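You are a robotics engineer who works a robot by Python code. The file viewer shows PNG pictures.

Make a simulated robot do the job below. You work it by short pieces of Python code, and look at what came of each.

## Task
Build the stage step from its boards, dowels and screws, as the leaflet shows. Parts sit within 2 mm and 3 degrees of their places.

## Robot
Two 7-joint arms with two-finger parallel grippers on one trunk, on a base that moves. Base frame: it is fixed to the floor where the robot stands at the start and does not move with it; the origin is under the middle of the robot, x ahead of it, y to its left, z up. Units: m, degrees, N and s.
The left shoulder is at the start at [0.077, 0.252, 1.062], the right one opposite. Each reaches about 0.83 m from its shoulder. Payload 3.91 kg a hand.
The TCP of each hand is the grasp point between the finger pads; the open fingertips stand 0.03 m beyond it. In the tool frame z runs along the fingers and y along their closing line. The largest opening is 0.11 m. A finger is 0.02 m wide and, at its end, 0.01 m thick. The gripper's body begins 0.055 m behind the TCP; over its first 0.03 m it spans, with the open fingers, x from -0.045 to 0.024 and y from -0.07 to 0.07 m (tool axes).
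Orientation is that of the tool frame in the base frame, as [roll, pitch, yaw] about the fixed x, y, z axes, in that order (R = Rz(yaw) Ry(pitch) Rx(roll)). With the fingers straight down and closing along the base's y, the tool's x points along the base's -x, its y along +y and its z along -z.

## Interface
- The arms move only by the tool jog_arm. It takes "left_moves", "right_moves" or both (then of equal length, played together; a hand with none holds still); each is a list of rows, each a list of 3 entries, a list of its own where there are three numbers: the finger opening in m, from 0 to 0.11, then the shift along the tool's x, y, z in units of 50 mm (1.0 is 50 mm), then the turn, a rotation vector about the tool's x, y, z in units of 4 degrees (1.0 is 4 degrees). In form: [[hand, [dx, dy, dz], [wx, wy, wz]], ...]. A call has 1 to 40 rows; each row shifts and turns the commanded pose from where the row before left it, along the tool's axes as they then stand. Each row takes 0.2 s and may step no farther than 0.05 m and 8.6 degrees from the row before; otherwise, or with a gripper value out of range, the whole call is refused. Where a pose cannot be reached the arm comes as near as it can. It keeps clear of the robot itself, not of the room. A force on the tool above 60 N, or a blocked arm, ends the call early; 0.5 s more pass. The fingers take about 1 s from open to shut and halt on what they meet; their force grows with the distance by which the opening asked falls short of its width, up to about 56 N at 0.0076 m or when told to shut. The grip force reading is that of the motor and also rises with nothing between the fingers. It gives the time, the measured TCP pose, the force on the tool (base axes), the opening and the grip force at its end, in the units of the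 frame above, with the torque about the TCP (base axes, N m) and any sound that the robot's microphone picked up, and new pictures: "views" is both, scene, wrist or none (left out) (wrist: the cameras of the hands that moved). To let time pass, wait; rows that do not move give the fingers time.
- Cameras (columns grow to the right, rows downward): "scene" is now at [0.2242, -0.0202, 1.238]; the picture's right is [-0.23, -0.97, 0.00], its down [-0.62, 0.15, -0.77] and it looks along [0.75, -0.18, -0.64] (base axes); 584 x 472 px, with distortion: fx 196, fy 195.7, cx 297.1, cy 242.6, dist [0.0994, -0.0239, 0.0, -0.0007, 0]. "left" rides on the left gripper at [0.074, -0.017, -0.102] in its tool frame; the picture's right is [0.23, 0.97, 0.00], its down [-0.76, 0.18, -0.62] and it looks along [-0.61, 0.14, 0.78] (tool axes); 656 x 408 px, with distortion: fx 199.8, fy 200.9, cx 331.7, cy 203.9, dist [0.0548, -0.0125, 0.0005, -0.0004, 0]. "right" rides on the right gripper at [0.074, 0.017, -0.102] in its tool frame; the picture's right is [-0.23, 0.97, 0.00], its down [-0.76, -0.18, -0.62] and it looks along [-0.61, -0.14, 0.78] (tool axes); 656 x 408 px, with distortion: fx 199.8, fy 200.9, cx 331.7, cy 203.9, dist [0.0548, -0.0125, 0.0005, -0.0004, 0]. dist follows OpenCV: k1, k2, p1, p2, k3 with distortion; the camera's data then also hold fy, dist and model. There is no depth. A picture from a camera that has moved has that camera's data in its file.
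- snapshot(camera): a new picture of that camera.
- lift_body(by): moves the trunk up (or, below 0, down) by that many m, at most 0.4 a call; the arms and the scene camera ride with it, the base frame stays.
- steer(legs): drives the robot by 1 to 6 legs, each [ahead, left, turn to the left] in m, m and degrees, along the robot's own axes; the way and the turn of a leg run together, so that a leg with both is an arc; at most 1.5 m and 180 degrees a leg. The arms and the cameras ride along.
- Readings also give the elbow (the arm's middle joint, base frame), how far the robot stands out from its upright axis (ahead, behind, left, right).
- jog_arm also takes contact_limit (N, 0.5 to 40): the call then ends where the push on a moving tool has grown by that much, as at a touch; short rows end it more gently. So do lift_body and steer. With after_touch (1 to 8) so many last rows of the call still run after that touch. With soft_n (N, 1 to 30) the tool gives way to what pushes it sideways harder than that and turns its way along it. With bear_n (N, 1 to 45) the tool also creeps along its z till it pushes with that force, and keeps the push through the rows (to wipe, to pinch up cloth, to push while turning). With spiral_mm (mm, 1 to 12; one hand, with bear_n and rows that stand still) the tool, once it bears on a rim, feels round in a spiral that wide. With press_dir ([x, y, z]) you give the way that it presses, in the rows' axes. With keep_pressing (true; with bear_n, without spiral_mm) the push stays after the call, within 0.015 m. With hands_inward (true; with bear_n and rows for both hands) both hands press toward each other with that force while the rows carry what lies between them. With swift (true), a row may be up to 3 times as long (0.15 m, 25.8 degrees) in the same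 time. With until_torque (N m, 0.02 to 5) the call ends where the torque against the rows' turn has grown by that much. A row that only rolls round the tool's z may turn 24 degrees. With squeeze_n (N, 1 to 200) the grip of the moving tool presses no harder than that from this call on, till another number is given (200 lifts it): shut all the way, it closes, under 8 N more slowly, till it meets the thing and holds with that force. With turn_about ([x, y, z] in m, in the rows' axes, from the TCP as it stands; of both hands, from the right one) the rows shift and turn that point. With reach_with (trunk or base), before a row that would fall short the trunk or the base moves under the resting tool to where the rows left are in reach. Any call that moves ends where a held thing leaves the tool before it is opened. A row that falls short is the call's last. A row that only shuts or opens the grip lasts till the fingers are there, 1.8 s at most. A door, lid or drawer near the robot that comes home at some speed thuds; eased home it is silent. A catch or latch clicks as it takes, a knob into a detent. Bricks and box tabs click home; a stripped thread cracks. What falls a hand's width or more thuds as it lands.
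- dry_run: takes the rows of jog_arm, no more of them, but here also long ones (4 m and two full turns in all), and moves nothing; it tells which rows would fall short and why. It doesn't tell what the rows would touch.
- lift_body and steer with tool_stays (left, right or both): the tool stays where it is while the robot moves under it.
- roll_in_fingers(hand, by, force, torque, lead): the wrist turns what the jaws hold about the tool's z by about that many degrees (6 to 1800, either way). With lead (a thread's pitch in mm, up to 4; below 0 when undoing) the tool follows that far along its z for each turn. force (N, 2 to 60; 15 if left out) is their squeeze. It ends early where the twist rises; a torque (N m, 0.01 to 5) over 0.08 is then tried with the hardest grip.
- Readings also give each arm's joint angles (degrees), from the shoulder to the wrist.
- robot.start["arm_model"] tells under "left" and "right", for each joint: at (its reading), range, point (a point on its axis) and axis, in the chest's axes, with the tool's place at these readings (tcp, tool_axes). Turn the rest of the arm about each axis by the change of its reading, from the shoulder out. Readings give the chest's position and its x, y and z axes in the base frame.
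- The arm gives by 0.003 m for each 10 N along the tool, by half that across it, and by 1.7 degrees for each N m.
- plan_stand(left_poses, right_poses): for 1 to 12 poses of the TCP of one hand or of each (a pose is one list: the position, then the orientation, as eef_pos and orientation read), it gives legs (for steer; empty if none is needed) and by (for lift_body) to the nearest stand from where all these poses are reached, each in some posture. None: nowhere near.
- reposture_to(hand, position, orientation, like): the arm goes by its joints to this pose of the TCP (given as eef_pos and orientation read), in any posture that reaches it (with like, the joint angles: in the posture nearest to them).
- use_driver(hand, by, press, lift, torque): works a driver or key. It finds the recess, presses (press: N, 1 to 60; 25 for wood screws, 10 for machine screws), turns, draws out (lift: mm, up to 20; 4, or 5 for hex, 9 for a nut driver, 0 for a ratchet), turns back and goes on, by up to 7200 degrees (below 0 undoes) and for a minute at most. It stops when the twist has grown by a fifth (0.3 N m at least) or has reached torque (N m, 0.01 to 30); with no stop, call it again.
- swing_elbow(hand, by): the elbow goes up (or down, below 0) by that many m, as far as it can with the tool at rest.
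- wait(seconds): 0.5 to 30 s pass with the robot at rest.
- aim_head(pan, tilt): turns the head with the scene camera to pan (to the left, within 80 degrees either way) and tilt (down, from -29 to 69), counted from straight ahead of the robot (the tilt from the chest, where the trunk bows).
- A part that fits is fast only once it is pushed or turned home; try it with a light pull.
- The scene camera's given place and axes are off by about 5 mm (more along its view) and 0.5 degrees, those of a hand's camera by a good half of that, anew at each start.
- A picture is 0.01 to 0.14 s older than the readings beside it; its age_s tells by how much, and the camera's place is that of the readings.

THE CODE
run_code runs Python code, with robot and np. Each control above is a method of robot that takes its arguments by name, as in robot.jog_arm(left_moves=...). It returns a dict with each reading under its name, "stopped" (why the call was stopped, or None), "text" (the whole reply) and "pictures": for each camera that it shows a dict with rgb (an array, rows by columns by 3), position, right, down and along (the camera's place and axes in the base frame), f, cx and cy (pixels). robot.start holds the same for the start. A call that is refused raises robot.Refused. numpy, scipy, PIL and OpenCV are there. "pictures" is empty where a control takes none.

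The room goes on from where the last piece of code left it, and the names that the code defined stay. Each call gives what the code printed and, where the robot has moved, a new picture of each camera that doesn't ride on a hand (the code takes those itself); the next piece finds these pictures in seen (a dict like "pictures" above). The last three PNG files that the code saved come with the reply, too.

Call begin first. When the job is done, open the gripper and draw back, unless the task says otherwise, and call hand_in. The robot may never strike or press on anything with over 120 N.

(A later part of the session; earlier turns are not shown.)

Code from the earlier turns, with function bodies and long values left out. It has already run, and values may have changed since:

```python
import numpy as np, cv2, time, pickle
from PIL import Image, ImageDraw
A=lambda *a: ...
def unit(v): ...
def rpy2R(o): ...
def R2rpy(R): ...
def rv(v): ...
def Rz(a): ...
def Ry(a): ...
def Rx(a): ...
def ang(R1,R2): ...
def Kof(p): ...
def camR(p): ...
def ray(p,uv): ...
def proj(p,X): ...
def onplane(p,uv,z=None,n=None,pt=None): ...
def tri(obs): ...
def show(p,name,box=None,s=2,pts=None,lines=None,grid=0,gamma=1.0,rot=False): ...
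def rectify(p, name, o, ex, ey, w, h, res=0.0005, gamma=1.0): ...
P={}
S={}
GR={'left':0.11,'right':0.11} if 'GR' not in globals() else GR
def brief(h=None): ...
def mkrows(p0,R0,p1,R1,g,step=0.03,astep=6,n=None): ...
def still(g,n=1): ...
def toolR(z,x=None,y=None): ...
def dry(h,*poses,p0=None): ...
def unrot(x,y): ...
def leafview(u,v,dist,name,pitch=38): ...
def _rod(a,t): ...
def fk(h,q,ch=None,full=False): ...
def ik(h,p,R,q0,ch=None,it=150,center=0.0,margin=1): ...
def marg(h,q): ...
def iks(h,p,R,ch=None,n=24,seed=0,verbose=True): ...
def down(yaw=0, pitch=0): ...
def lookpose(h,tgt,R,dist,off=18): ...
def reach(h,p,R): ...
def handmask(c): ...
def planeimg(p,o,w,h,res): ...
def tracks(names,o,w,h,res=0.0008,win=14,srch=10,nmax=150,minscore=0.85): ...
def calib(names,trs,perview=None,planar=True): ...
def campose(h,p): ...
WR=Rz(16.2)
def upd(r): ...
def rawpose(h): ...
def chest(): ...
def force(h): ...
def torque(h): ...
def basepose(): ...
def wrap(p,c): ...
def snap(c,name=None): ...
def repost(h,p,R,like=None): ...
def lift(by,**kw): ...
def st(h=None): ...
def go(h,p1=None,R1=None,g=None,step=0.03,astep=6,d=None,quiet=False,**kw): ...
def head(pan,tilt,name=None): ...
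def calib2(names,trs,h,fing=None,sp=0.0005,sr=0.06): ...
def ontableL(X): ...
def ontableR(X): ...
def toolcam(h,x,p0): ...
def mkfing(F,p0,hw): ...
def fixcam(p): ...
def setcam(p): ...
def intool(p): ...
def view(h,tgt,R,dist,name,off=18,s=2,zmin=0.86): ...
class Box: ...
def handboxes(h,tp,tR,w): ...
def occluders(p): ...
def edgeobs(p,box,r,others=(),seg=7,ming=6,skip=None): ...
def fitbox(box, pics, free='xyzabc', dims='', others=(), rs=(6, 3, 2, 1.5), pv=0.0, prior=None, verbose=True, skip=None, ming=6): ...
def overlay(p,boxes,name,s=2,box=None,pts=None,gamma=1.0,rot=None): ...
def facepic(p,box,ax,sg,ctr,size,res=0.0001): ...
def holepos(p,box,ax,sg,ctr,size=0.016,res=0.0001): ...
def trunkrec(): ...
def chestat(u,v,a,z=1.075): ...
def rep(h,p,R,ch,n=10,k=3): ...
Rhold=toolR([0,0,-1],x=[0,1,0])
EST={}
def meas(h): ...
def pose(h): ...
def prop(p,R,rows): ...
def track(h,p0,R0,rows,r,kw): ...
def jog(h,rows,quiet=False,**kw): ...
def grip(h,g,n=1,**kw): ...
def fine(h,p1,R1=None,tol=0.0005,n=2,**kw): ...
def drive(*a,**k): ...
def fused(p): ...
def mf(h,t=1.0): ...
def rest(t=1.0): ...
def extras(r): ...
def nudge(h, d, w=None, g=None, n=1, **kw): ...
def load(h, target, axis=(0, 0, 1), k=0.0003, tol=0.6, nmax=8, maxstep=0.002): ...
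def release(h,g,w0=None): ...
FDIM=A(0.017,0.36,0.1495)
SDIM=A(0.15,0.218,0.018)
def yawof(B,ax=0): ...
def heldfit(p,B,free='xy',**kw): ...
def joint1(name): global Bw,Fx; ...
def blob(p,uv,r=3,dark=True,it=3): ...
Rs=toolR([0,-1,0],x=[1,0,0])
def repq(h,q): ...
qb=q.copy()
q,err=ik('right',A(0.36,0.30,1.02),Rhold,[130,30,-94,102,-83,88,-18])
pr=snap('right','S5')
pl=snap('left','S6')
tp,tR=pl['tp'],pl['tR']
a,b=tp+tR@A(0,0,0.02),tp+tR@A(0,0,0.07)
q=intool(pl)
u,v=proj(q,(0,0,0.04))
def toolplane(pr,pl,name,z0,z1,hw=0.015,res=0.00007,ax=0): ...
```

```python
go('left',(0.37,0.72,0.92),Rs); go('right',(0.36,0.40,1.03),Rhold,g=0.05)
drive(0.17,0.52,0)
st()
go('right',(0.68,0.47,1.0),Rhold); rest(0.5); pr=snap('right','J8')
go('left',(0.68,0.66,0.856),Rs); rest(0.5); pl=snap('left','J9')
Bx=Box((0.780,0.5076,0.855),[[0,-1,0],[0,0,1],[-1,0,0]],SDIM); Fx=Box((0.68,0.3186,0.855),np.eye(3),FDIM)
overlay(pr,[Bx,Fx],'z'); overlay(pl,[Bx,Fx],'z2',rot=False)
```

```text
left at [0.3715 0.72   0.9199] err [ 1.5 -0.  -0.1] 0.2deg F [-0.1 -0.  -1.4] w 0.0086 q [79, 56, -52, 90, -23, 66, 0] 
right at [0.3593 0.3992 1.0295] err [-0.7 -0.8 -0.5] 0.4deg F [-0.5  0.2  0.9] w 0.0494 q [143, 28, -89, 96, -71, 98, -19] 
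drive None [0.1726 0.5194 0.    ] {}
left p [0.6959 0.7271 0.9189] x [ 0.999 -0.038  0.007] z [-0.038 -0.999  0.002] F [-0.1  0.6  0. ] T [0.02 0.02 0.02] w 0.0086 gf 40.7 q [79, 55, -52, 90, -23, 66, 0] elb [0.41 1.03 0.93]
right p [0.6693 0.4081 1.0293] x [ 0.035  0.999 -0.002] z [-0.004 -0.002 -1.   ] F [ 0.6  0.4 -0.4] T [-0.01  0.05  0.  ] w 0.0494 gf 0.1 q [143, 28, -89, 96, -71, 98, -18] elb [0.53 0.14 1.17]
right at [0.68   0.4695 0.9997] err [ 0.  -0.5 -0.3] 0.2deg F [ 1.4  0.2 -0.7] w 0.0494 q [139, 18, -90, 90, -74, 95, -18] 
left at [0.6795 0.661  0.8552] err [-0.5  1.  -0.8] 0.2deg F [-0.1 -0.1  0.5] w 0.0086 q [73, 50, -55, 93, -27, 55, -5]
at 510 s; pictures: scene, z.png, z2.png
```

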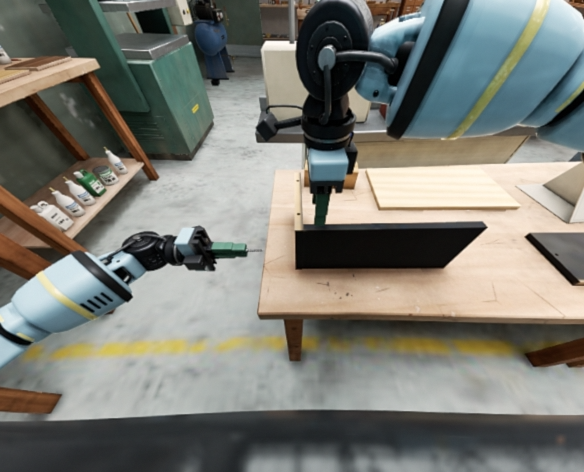

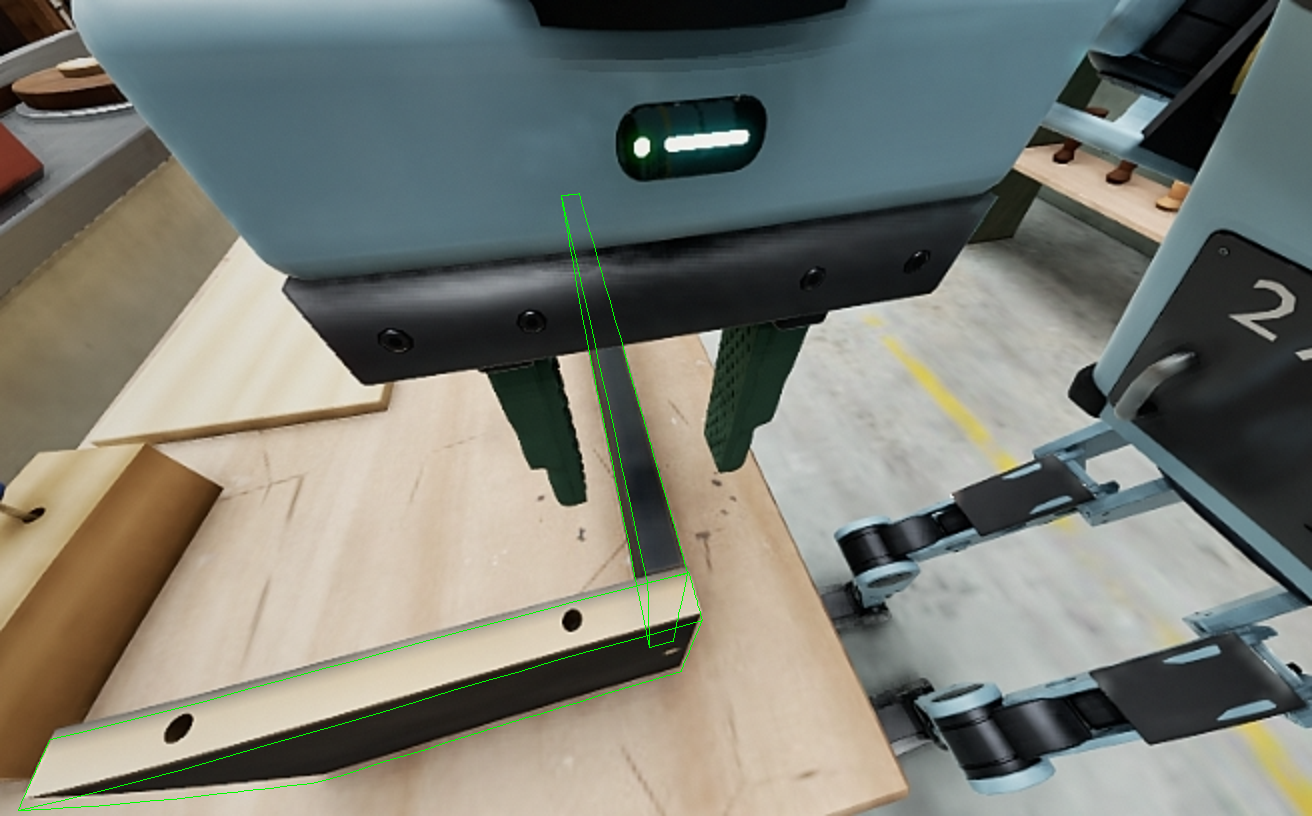

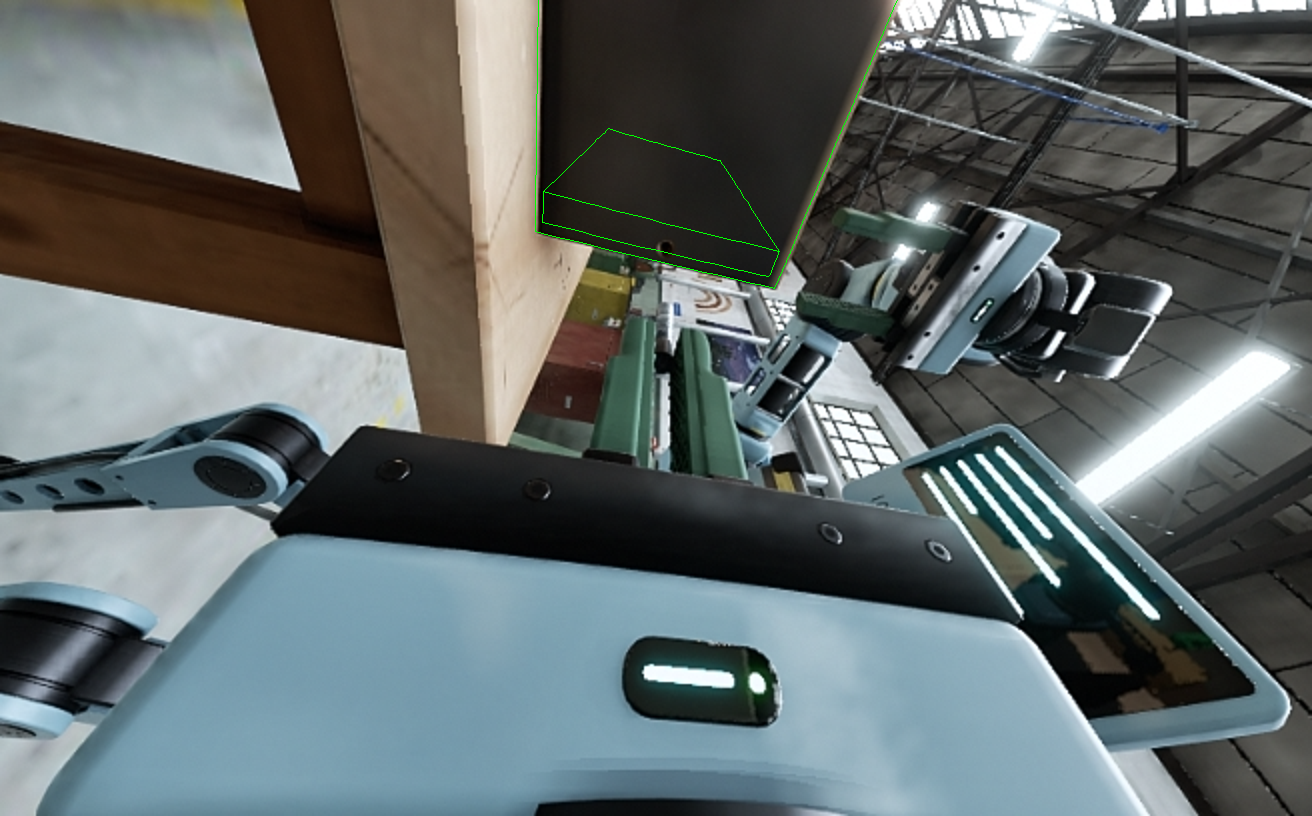

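```python
Bx.c[1]-=0.003; Fx.c[1]-=0.003
Bx=fitbox(Bx,[pr],free='xyzc',rs=(6,4,3,2,1.5)); Fx.c[2]=Bx.c[2]
fitbox(Bx,[pl],free='xyz',rs=(6,4,3,2,1.5))
Fx.c[1]=Bx.pt(0,0.1,-0.009)[1]-0.1803
Fx=fitbox(Fx,[pr],free='xc',rs=(4,3,2,1.5),others=[Bx])
print('hole in front frame',Fx.loc(Bx.pt(0,0.1,-0.009))*1000)
ims=[]
for y in (0.059,-0.069):
    c,d,im=holepos(pr,Bx,0,-1,(0,y,0),size=0.014); print(c*1000,d*1000); ims.append(im)
Image.fromarray(np.hstack(ims)).save('z.png')
```

```text
Box(c=[779.5 505.1 855.1] x=[ 0.  0. -1.] y=[-1.      0.0018  0.    ] z=[0.0018 1.     0.    ] dim=[150. 218.  18.]) n [152] med px 0.07 sd [0.17 0.05 0.19 0.49] 
Box(c=[779.7 508.2 856.3] x=[ 0.  0. -1.] y=[-1.      0.0018  0.    ] z=[0.0018 1.     0.    ] dim=[150. 218.  18.]) n [51] med px 0.05 sd [0.19 0.31 0.1 ] 
Box(c=[680.4 316.  855.1] x=[1.    0.004 0.   ] y=[-0.004  1.     0.   ] z=[0. 0. 1.] dim=[ 17.  360.  149.5]) n [40] med px 0.28 sd [0.32 2.36] 
hole in front frame [ -0.193  180.3022   0.    ]
[-75.      59.6109  -0.0769] 7.685827780921706
[-75.     -69.3533   0.0396] 7.7489339221411795
at 510 s; pictures: z.png
```

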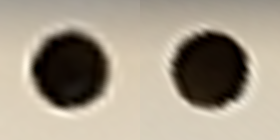

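```python
Rg=Rz(0.15)@Rhold
gp=Fx.pt(0,0.18-0.035,0); gp[0]=0.680; gp[2]=0.905
fine('right',gp+A(0,0,0.06),Rg,step=0.01)
fine('right',gp,Rg,step=0.006,contact_limit=3,g=0.04); rest(0.5)
pr=snap('right','J10')
def joint2(pr,verbose=True):
    global Fx,Bx
    Bx=fitbox(Bx,[pr],free='xyc',rs=(3,2,1.5),verbose=False)
    Fx.c[1]=Bx.pt(0,0.1,-0.009)[1]-0.1803
    Fx=fitbox(Fx,[pr],free='x',rs=(3,2,1.5),others=[Bx],verbose=False)
    l=Fx.loc(Bx.pt(0,0.1,-0.009)); tp,tR=pr['tp'],pr['tR']
    print('hole vs pilot across %.2f'%(l[0]*1000),'side yaw %.2f'%np.degrees(np.arcsin(Bx.R[0,2])),'hole',Bx.pt(0,0.1,0.009),'tcp in front frame',np.round(Fx.loc(tp)*1000,1))
    return l
joint2(pr); overlay(pr,[Bx,Fx],'z')
```

```text
right fine [0.6801 0.4607 0.9651] err [ 0.1 -0.3  0.1] 0.23deg F [0.1 0.3 0.5] q [136, 20, -92, 94, -77, 92, -17]
right fine [0.6799 0.4608 0.9047] err [-0.1 -0.2 -0.3] 0.11deg F [-0.3 -0.3 -0.2] q [131, 21, -96, 96, -82, 87, -16]
hole vs pilot across 0.07 side yaw 0.07 hole [0.6791 0.5143 0.8551] tcp in front frame [ -0.5 143.5  48.7]
at 516 s; pictures: scene, z.png
```

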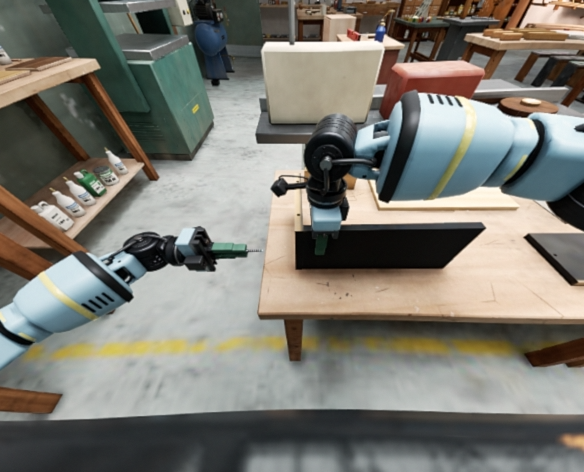

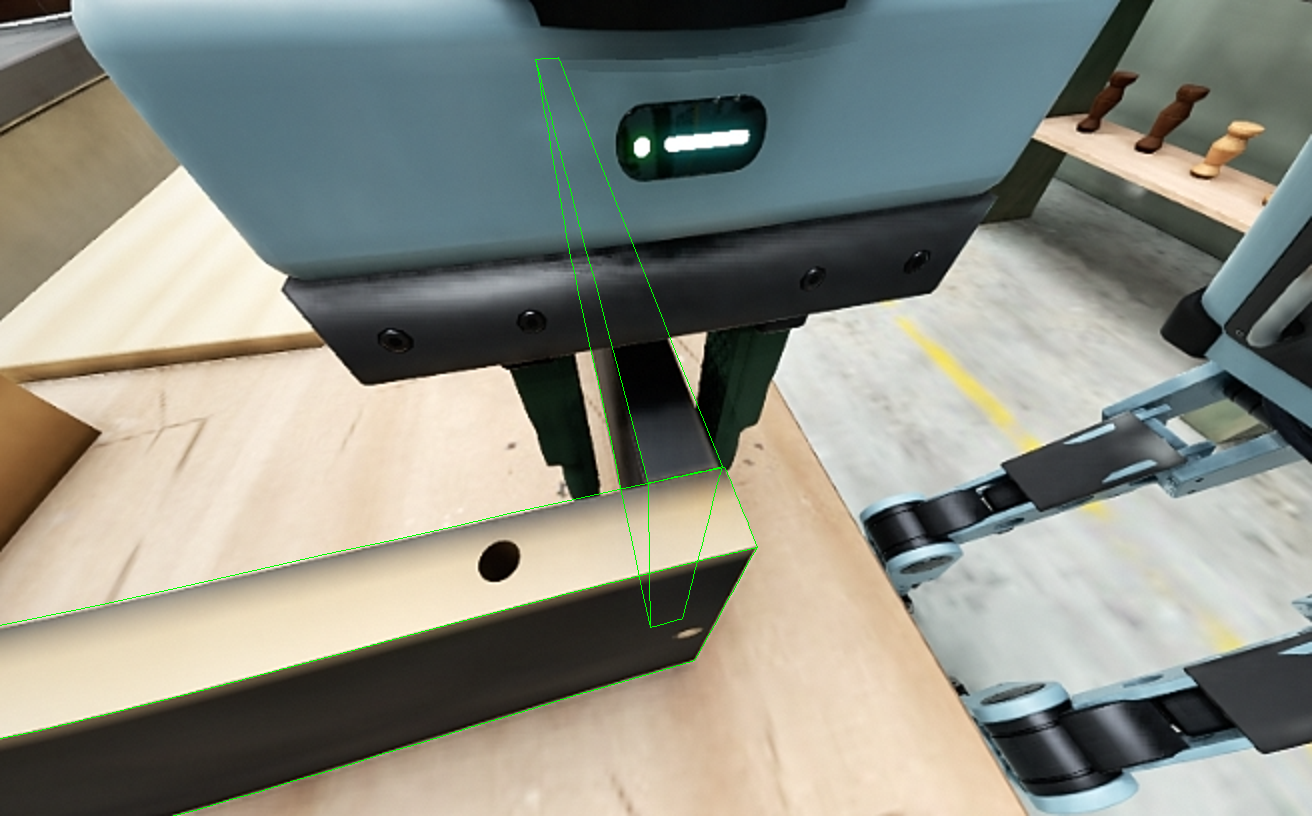

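```python
nudge('right',(0.0003,0,0),g=0.026); grip('right',0.024); grip('right',0.0,squeeze_n=6); grip('right',0.0,squeeze_n=200)
print(mf('right'),torque('right')); joint2(snap('right','J11'))
r=jog('right',still(0.0,8),bear_n=15,keep_pressing=True)
print(mf('right'),torque('right')); pr=snap('right','J12'); joint2(pr)
u,v=proj(pr,Fx.pt(0,0.18,0.075)); show(pr,'z',(u-60,v-90,u+60,v+40),s=7,rot=True)
```

```text
grip right 0.0244 0.1 F [-0.6  0.2 -1.5] T [-0.    0.05  0.01] 
grip right 0.018 4.2 F [-0.1 -0.8  0.6] T [ 0.01  0.09 -0.05] 
grip right 0.0181 55.8 F [-0.9 -0.7 -0.3] T [-0.01 -0.03  0.01] 
[-0.1376  0.0433  0.11  ] [-0.004 -0.022  0.01 ]
hole vs pilot across -1.04 side yaw 0.10 hole [0.6797 0.5151 0.8551] tcp in front frame [ -0.7 143.7  49.1]
  jog right stopped: None {'right_still pressing with': 15}
[-0.7193 -1.9688 14.38  ] [-0.1091  0.1245 -0.01  ]
hole vs pilot across -1.05 side yaw 0.11 hole [0.6798 0.5151 0.8551] tcp in front frame [ -0.7 143.7  49.1]
at 523 s; pictures: scene, z.png
```

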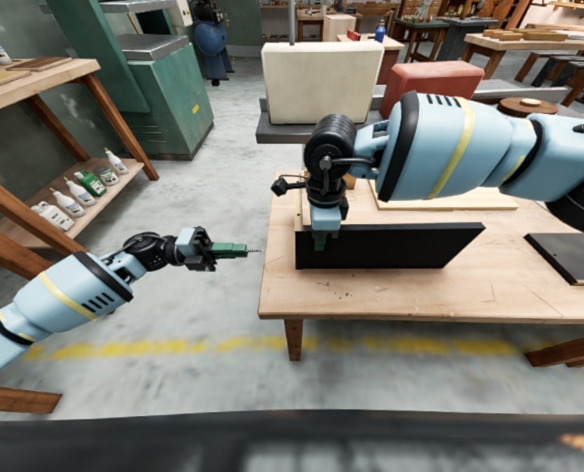

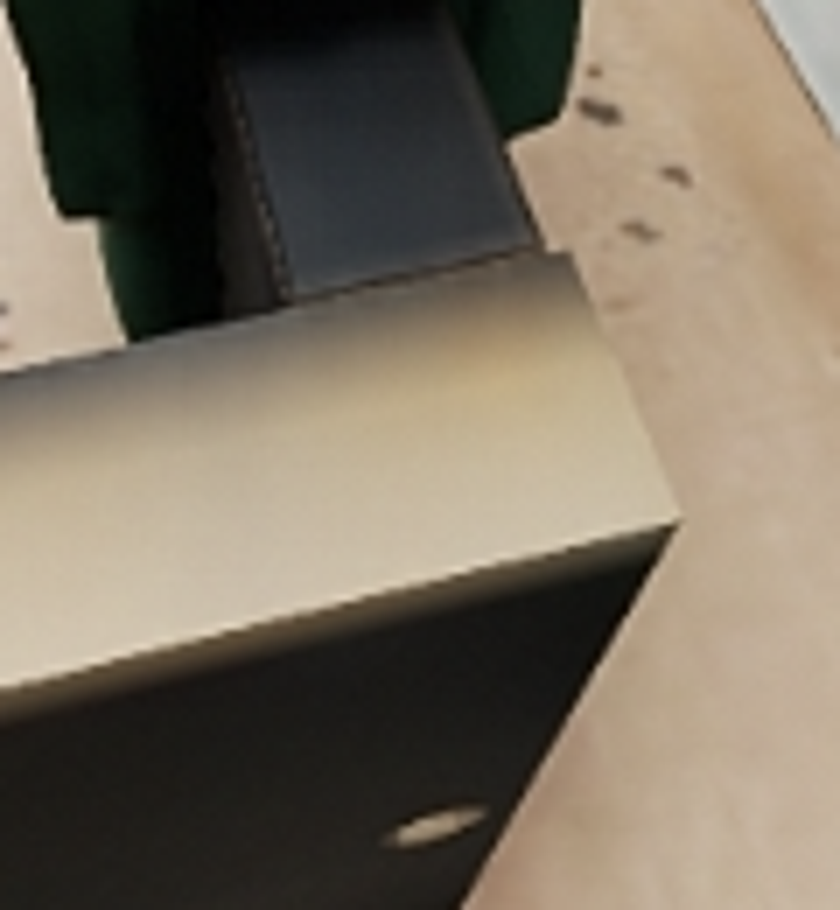

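```python
nudge('right',(0,0,0.002),n=2); load('right',-2.0,tol=1.2,nmax=5)
for i in range(3):
    l=joint2(snap('right'))
    if abs(l[0])<0.0003: break
    nudge('right',(l[0]*0.9,0,0),n=2); rest(0.5)
r=jog('right',still(0.0,8),bear_n=15,keep_pressing=True)
print(mf('right'),torque('right')); pr=snap('right','J12'); joint2(pr)
u,v=proj(pr,Fx.pt(0,0.18,0.075)); show(pr,'z',(u-60,v-90,u+60,v+40),s=7,rot=True)
```

```text
load [-0.1 -0.8  9.5] T [-0.04  0.08  0.04] [0.6806 0.4609 0.9061]
   load [ 1.  -0.2  5.8] T [-0.05 -0.03  0.02] [0.6788 0.4608 0.9042]
   load [ 1.3 -0.5  3.7] T [-0.01 -0.1   0.03] [0.6788 0.4609 0.9055]
   load [ 0.1 -1.3  0. ] T [0.01 0.02 0.02] [0.6788 0.4606 0.9062]
   load [-1.  -0.5  0.3] T [-0.    0.08 -0.02] [0.6791 0.4606 0.9057]
hole vs pilot across -1.62 side yaw 0.24 hole [0.6802 0.5169 0.8551] tcp in front frame [ -0.7 143.9  49.4]
hole vs pilot across -2.11 side yaw 0.24 hole [0.6794 0.5152 0.8551] tcp in front frame [ -2.2 143.9  49.4]
hole vs pilot across -0.78 side yaw 0.32 hole [0.6796 0.5164 0.8551] tcp in front frame [ -3.2 143.   49.3]
  jog right stopped: None {'right_still pressing with': 15}
[ 0.2658 -0.1623 14.99  ] [-0.1311  0.1285  0.15  ]
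Traceback (most recent call last):
  File "code82", line 8, in <module>
    print(mf('right'),torque('right')); pr=snap('right','J12'); joint2(pr)
                                                                ~~~~~~^^^^
  File "code80", line 11, in joint2
    Fx=fitbox(Fx,[pr],free='x',rs=(3,2,1.5),others=[Bx],verbose=False)
ValueError: need at least one array to concatenate
at 536 s; pictures: scene
```

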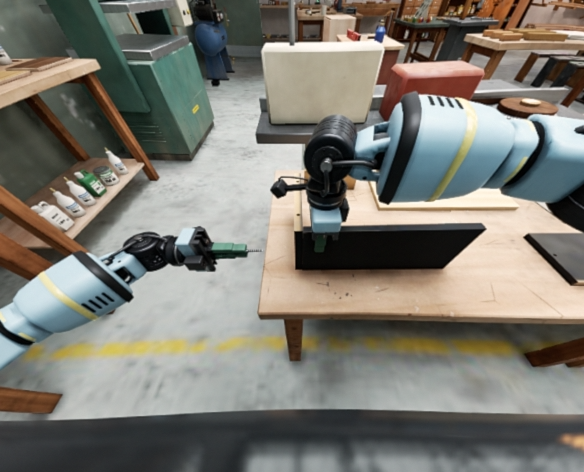

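```python
def topview(p,c,name,size=0.06,res=0.0001,z=None,gamma=1.0,lines=None):
    c=A(c).copy()
    if z is not None: c[2]=z
    a=rectify(p,None,c+A(size/2,size/2,0),(0,-1,0),(-1,0,0),size,size,res,gamma); im=Image.fromarray(a); d=ImageDraw.Draw(im)
    f=lambda X:((c[1]+size/2-X[1])/res,(c[0]+size/2-X[0])/res)
    for u in np.arange(np.ceil((c[0]-size/2)*200)/200,c[0]+size/2,0.005):
        Y=f((u,0))[1]; d.line([(0,Y),(8,Y)],fill=(255,0,0)); d.text((10,Y-5),'%d'%round(u*1000),fill=(255,0,0))
        for v in np.arange(np.ceil((c[1]-size/2)*200)/200,c[1]+size/2,0.005):
            X,Y=f((u,v)); d.line([(X-2,Y),(X+2,Y)],fill=(255,0,255)); d.line([(X,Y-2),(X,Y+2)],fill=(255,0,255))
    for v in np.arange(np.ceil((c[1]-size/2)*200)/200,c[1]+size/2,0.005):
        X=f((0,v))[0]; d.line([(X,0),(X,8)],fill=(255,0,0)); d.text((X-8,10),'%d'%round(v*1000),fill=(255,0,0))
    for a_,b_ in lines or []: d.line([f(a_),f(b_)],fill=(0,255,0))
    if name: im.save(name+'.png')
    return np.array(im)
c=A(0.68,0.497,0.93)
Image.fromarray(np.hstack([topview(P[n],c,None,size=0.048,gamma=0.7) for n in ('J10','J11','J12')])).save('z.png')
print([P[n]['tp'] for n in ('J10','J11','J12')])
```

```text
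[array([0.6787, 0.4595, 0.9039]), array([0.6802, 0.4605, 0.9043]), array([0.6751, 0.461 , 0.9044])]
at 536 s; pictures: z.png
```

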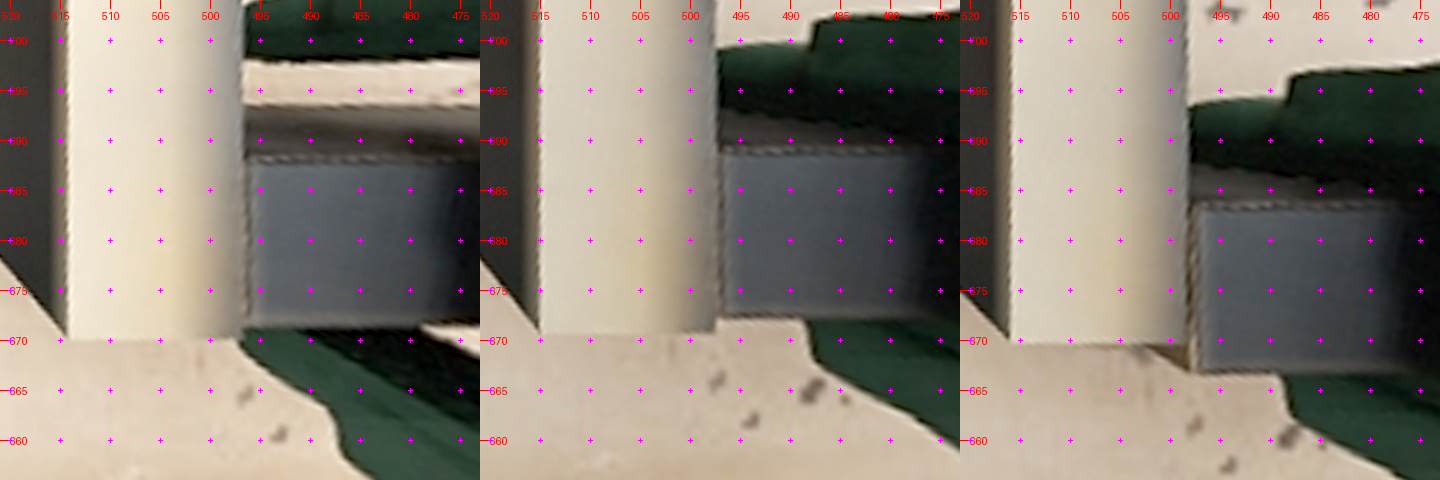

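```python
def joint2(pr):
    global Bx
    Bx=fitbox(Bx,[pr],free='xyc',rs=(4,3,2,1.5),verbose=False)
    tp,tR=pr['tp'],pr['tR']; l=tR.T@(Bx.pt(0,0.1,-0.009)-tp); top=tR.T@(Bx.pt(-0.075,0.1,-0.009)-tp)
    print('hole in holder frame',np.round(l*1000,2),'at top %.2f'%(top[1]*1000),'side yaw %.2f'%np.degrees(np.arcsin(Bx.R[0,2])),'hole',Bx.pt(0,0.1,0.009))
    return l
joint2(P['J12'])
nudge('right',(0,0,0.004),n=3); load('right',-1.0,tol=1.5,nmax=3)
for i in range(4):
    rest(0.5); l=joint2(snap('right'))
    if abs(l[1])<0.0003: break
    go('right',R1=Rg,d=(l[1]*0.85,0,0),step=0.001,quiet=True)
r=jog('right',still(0.0,8),bear_n=15,keep_pressing=True)
print(mf('right'),torque('right')); pr=snap('right','J13'); joint2(pr)
topview(pr,c,'z',size=0.06,gamma=0.7)
```

```text
hole in holder frame [36.97  3.53 49.28] at top 3.97 side yaw 0.33 hole [0.6788 0.516  0.8551]
   load [0.8 0.6 8.8] T [-0.06  0.08  0.15] [0.6765 0.4607 0.9042]
   load [1.2 1.5 4.6] T [-0.08 -0.11  0.14] [0.6764 0.4607 0.9055]
   load [ 0.9 -0.2  2.3] T [-0.   -0.06  0.14] [0.6765 0.4607 0.9061]
hole in holder frame [37.12  3.49 50.15] at top 3.73 side yaw 0.32 hole [0.6787 0.5155 0.8551]
hole in holder frame [37.14  2.21 49.69] at top 2.45 side yaw 0.28 hole [0.6793 0.5157 0.8551]
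hole in holder frame [37.8  -0.78 49.08] at top -1.33 side yaw 0.22 hole [0.6796 0.5155 0.8551]
hole in holder frame [37.46 -0.46 50.06] at top -0.48 side yaw 0.27 hole [0.6786 0.5149 0.8551]
  jog right stopped: None {'right_still pressing with': 15}
[-0.6464 -2.2913 15.21  ] [-0.1357  0.2521 -0.18  ]
hole in holder frame [37.54  1.13 49.  ] at top 1.81 side yaw 0.23 hole [0.6792 0.5161 0.8551]
at 548 s; pictures: scene, z.png
```

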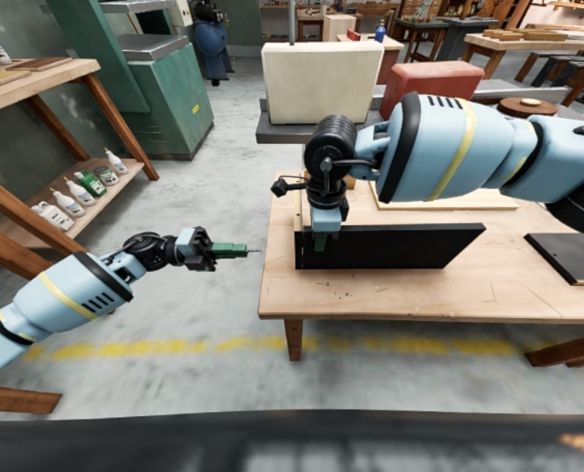

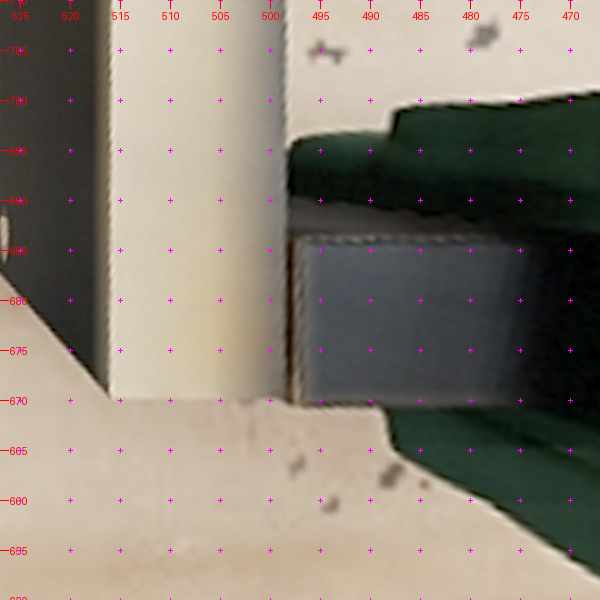

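```python
def hold_adj(dy_mm,wx_deg,f=15):
    rows=[[0.0,[0,dy_mm/50/3,0],[wx_deg/4/3,0,0]]]*3+still(0.0,4)
    jog('right',rows,bear_n=f,keep_pressing=True,quiet=True); print(mf('right'),torque('right'))
    pr=snap('right','J13'); return joint2(pr)
hold_adj(1.3,0.4)
topview(P['J13'],c,'z',size=0.06,gamma=0.7); st('right')
```

```text
[-2.5318 -2.1101 14.81  ] [-0.0837  0.2881  0.02  ]
hole in holder frame [37.52  0.53 49.31] at top 0.53 side yaw 0.22 hole [0.6794 0.5155 0.8551]
right p [0.6789 0.4603 0.9045] x [-0.002  1.     0.   ] z [-0. -0. -1.] F [-2.9 -2.2 14.3] T [-0.08  0.29  0.02] w 0.018 gf 55.9 q [130, 21, -95, 96, -83, 87, -16] elb [0.57 0.17 1.1 ]
at 551 s; pictures: scene, z.png
```

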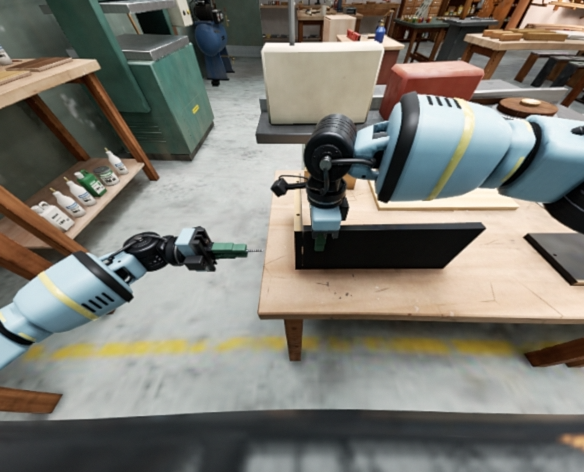

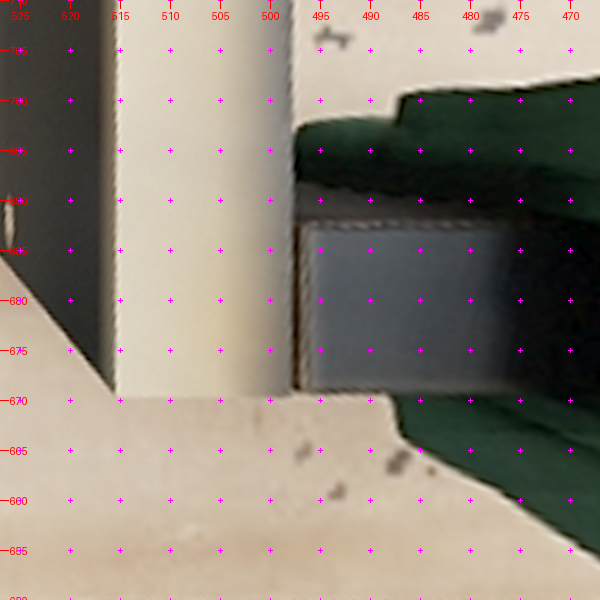

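```python
hole=Bx.pt(0,0.1,0.009)
fine('left',hole+A(0.0014,0.071+0.008,0),Rs,step=0.008,contact_limit=2)
def both(nl='L',nr='R',c=None,gam=0.6,zc=0.855):
    rest(0.5); pl=snap('left',nl); pr=snap('right',nr); c=hole if c is None else c
    a=topview(pr,c+A(0,0.014,0),None,size=0.05,res=0.0001,z=zc,gamma=gam)
    u,v=proj(pl,c); b=np.array(show(pl,'z',(u-25,v-20,u+25,v+30),s=10,gamma=gam,grid=10))
    Image.fromarray(np.hstack([a[:500,:500],b[:500,:500]])).save('z.png'); return pl,pr
pl,pr=both(); print(pl['tp'],pr['tp'],proj(pl,hole),proj(intool(pl),(-0.0014,0,0.079)))
```

```text
left fine [0.6804 0.5951 0.8549] err [-0.4  0.6 -0.2] 0.45deg F [-0.2  0.   0.1] q [74, 43, -58, 95, -32, 47, -2]
wait {'right_still pressing with': 15}
[0.6787 0.596  0.8547] [0.6789 0.4601 0.9045] [331.6353 146.5001] [330.6767 148.6718]
at 557 s; pictures: scene, z.png
```

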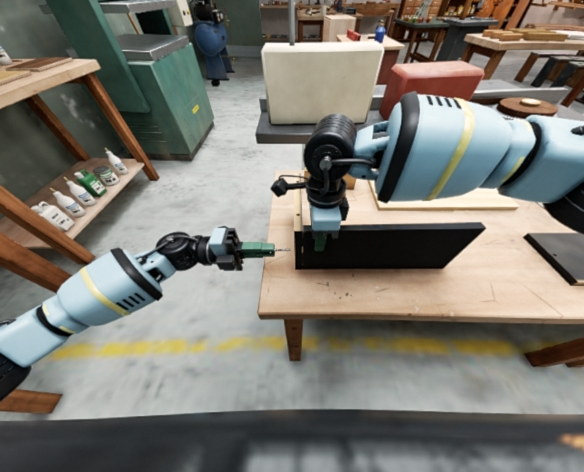

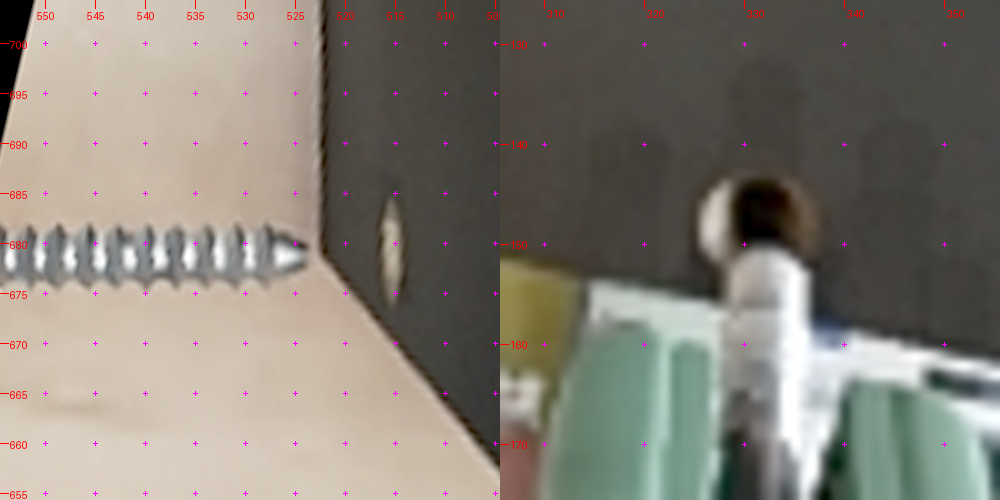

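```python
nudge('left',(0.0007,-0.005,-0.0007),n=3)
pl,pr=both('L1','R1'); 
for i in range(7):
    r=nudge('left',(0,-0.004,0),n=4,contact_limit=3)
    f=mf('left',0.6); print(pose('left')[0],np.round(f,1),np.round(WR@A(S['right_mean force']),1))
    if r['stopped']: break
os_=Image.open('z.png'); os_.save('z0.png')
pl,pr=both(); joint2(pr)
```

```text
wait {'right_still pressing with': 15}
[0.6807 0.5857 0.8541] [-0.3  0.6 -0. ] [-2.4 -2.4 14.7]
[0.6807 0.5818 0.854 ] [0.  0.1 0.3] [-2.5 -2.1 15. ]
[0.6809 0.5774 0.8543] [-0.5 -0.1  0.3] [-2.5 -1.8 14.4]
[0.6807 0.5737 0.8543] [-0.4  0.4  1.3] [-2.  -2.1 15. ]
[0.6812 0.5695 0.8544] [-0.7  0.7  1.3] [-2.1 -1.8 14.4]
[0.6814 0.5657 0.8543] [-0.6  1.3  1.6] [-2.5 -1.9 15. ]
  jog left stopped: stopped in row 3 (left hand): the force on the tool changed by as much as was asked; the commanded pose now lies on the row's line, as far along as the tool got {'right_still pressing with': 15}
[0.6822 0.5656 0.8542] [-0.4  0.9  1.4] [-2.4 -2.6 14.8]
wait {'right_still pressing with': 15}
hole in holder frame [36.41  0.74 49.31] at top 0.75 side yaw -0.01 hole [0.6796 0.5145 0.8551]
at 571 s; pictures: scene, z0.png, z.png
```

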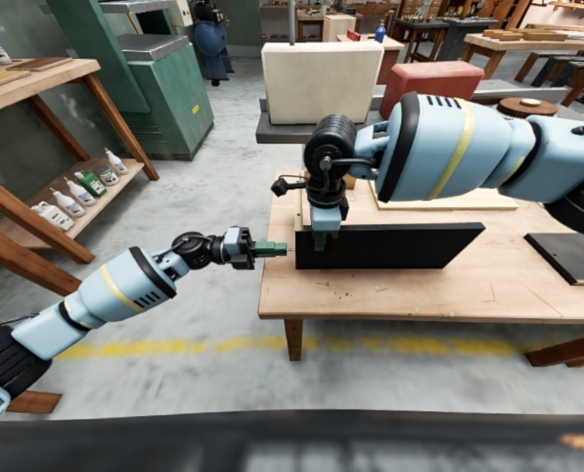

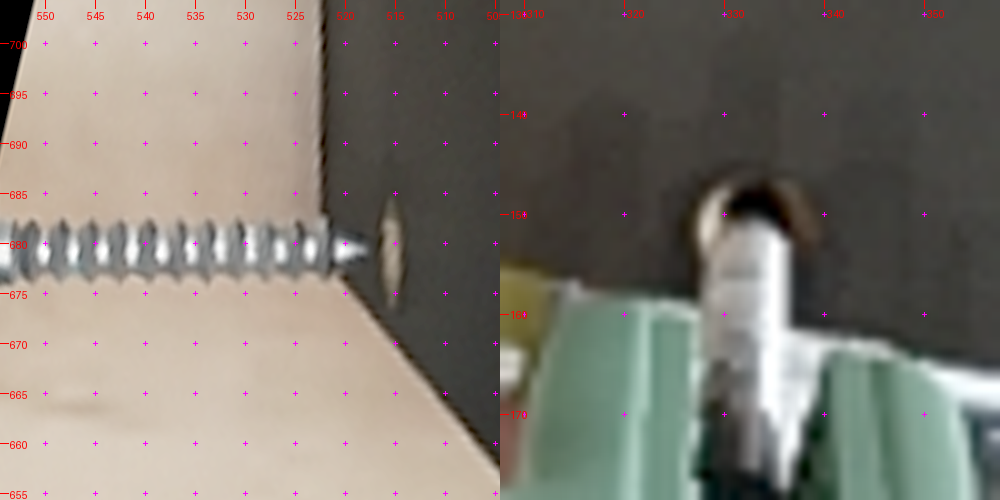

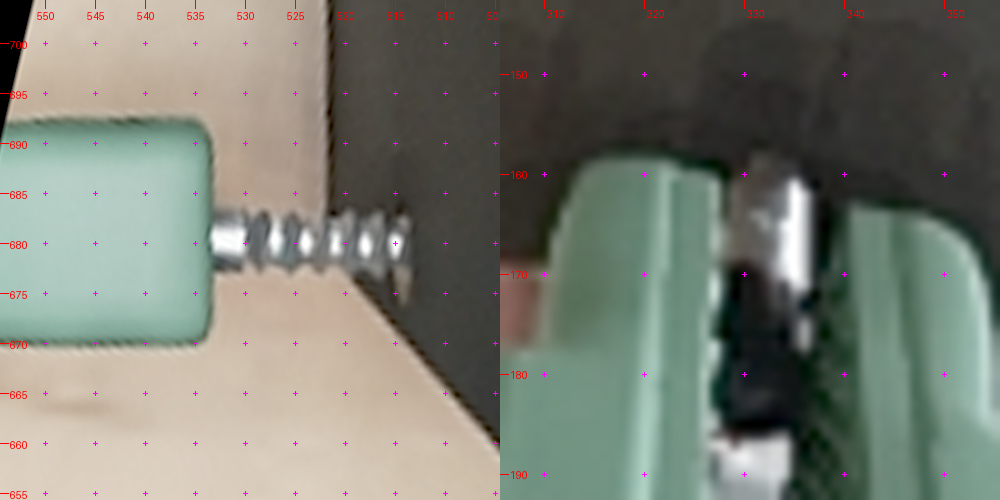

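```python
nudge('left',(-0.0005,0,0.0002))
r=jog('left',still(0.0,6),bear_n=10); print(pose('left')[0],force('left'))
rows=[[0.0,[0,0,0],[0,0,7.5/4]]]*20
r=jog('left',rows,bear_n=10,turn_about=[-0.0013,0,0.02]); st('left'); print(mf('left'),torque('left'),WR@A(S['right_mean force']),torque('right'))
pl,pr=both(); joint2(pr)
```

```text
jog left stopped: None {'right_still pressing with': 15}
[0.6816 0.5654 0.8538] [-0.1258  9.7521  1.    ]
  jog left stopped: None {'right_still pressing with': 15}
left p [0.6803 0.5594 0.8541] x [-0.867 -0.003  0.498] z [ 0.004 -1.     0.002] F [0.4 8.  1.3] T [-0.04  0.04  0.06] w 0.0086 gf 33.8 q [59, 25, -32, 95, -64, 59, -133] elb [0.41 0.9  0.8 ]
[0.1125 8.0719 0.75  ] [-0.0359  0.052   0.03  ] [-2.2297 -4.2613 14.8   ] [-0.0258  0.232   0.    ]
wait {'right_still pressing with': 15}
hole in holder frame [36.69  0.59 49.3 ] at top 0.69 side yaw -0.05 hole [0.6799 0.5143 0.8551]
at 579 s; pictures: scene, z.png
```

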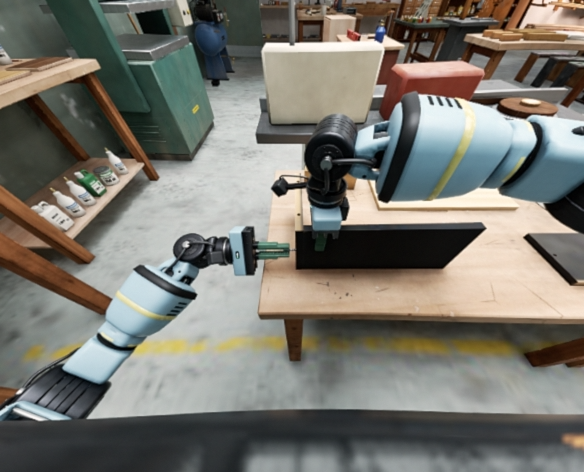

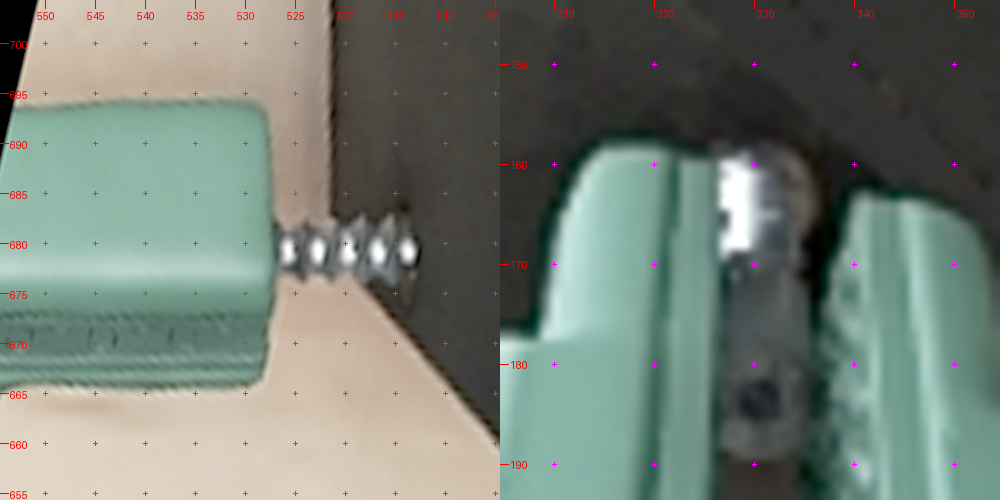

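```python
nudge('left',(0,0.002,0),n=2); release('left',0.02)
Rup=toolR([0,-1,0],x=[0,0,1])
go('left',(0.6793,0.575,0.855),Rup,astep=7,step=0.004)
fine('left',A(0.6793,0.575,0.855),Rs,astep=7)
pl,pr=both('L2','R2'); Image.open('z.png').save('z0.png')
fine('left',A(0.6793,0.5625,0.855),Rs,step=0.003,contact_limit=3)
grip('left',0.0,squeeze_n=8); print(mf('left'))
grip('left',0.0,squeeze_n=30); print(mf('left'))
pl,pr=both()
```

```text
release left 0.0199 {'right_still pressing with': 15}
left at [0.6785 0.5741 0.8549] err [-0.8 -0.9 -0.1] 0.2deg F [-0.2 -0.7  0. ] w 0.0199 q [63, 32, -39, 95, -54, 54, -78] {'right_still pressing with': 15}
left fine [0.6793 0.5756 0.855 ] err [ 0.   0.6 -0. ] 0.66deg F [-0.5 -0.1 -0.2] q [74, 40, -57, 95, -36, 45, 1]
wait {'right_still pressing with': 15}
left fine [0.6789 0.5621 0.8548] err [-0.4 -0.4 -0.2] 0.28deg F [1.2 0.3 0.1] q [74, 38, -58, 95, -37, 44, 1]
grip left 0.0086 29.3 F [-0.8  0.9  0.6] T [ 0.06 -0.03 -0.02] {'right_still pressing with': 15}
[-0.3987  0.082   0.16  ]
grip left 0.0086 29.1 F [-1.1  0.5  0. ] T [ 0.07 -0.03 -0.02] {'right_still pressing with': 15}
[-0.2881  0.2391 -0.45  ]
wait {'right_still pressing with': 15}
at 594 s; pictures: scene, z0.png, z.png
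```

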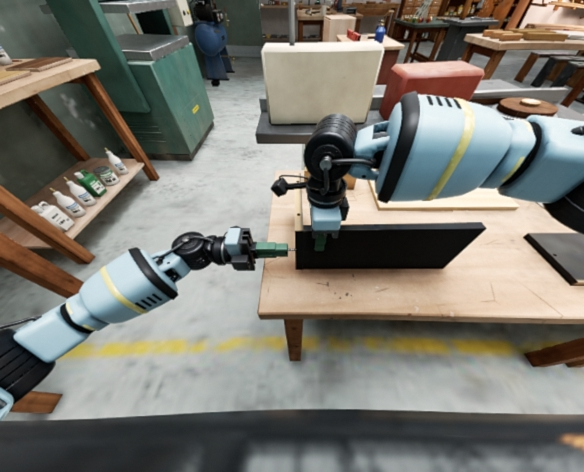

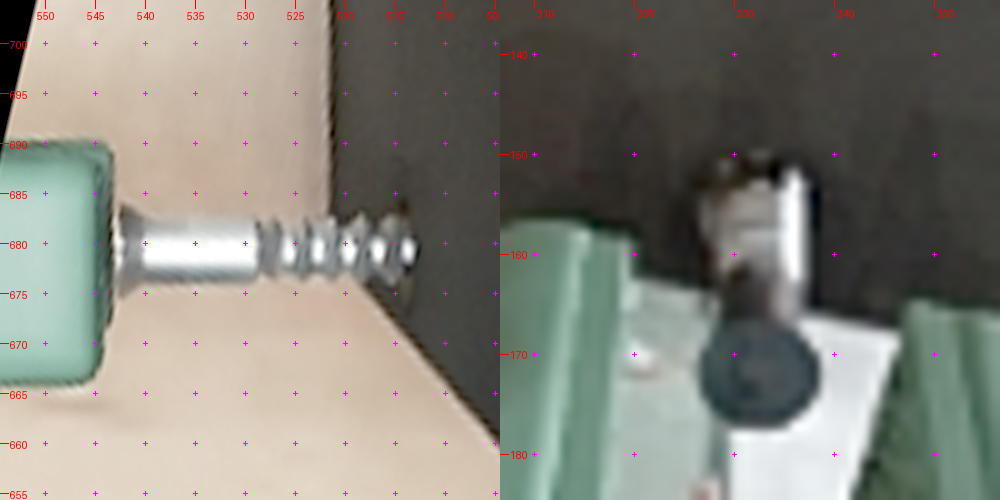

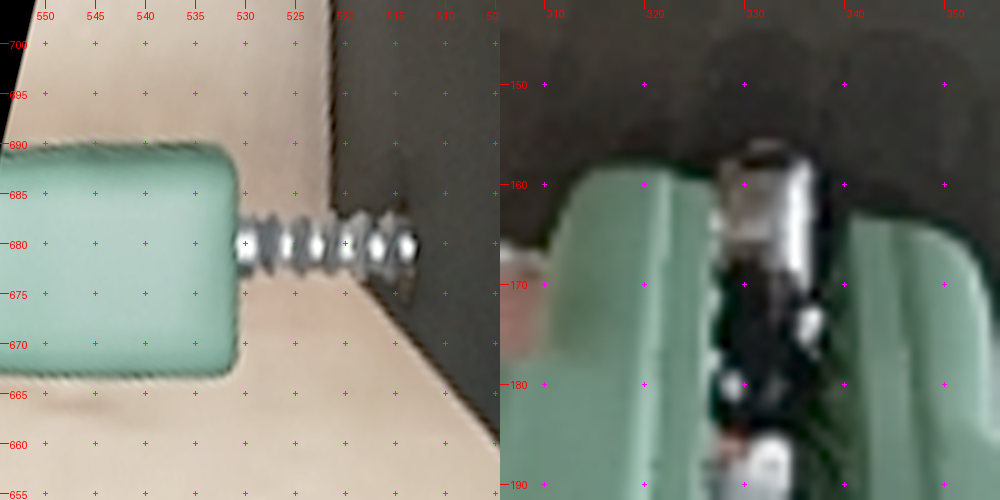

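```python
r=robot.roll_in_fingers(hand='left',by=720,force=30,lead=3); upd(r); EST.pop('left',None); GR['left']=S['left_gripper_width']
print(r['stopped'],extras(r)); st()
pl,pr=both(); joint2(pr)
```

```text
it turns too hard, or the strokes slip, at about 0.16 N m {'right_still pressing with': 15, 'fingers rolled': 197.0, 'strokes': 4}
left p [0.6798 0.5633 0.8566] x [ 0.956 -0.003  0.294] z [-0.003 -1.    -0.002] F [-0.3 -0.7 -0.7] T [ 0.    0.   -0.02] w 0.0168 gf 0.0 q [69, 35, -49, 95, -46, 49, -10] elb [0.44 0.94 0.85]
right p [0.6789 0.4603 0.9045] x [0.    1.    0.002] z [ 0.002  0.002 -1.   ] F [-1.2 -2.2 15.5] T [-0.07  0.23 -0.01] w 0.018 gf 56.0 q [130, 21, -95, 96, -83, 87, -16] elb [0.57 0.17 1.11]
wait {'right_still pressing with': 15}
hole in holder frame [36.35  0.34 49.4 ] at top 0.45 side yaw -0.06 hole [0.6798 0.5143 0.8551]
at 617 s; pictures: scene, z.png
```

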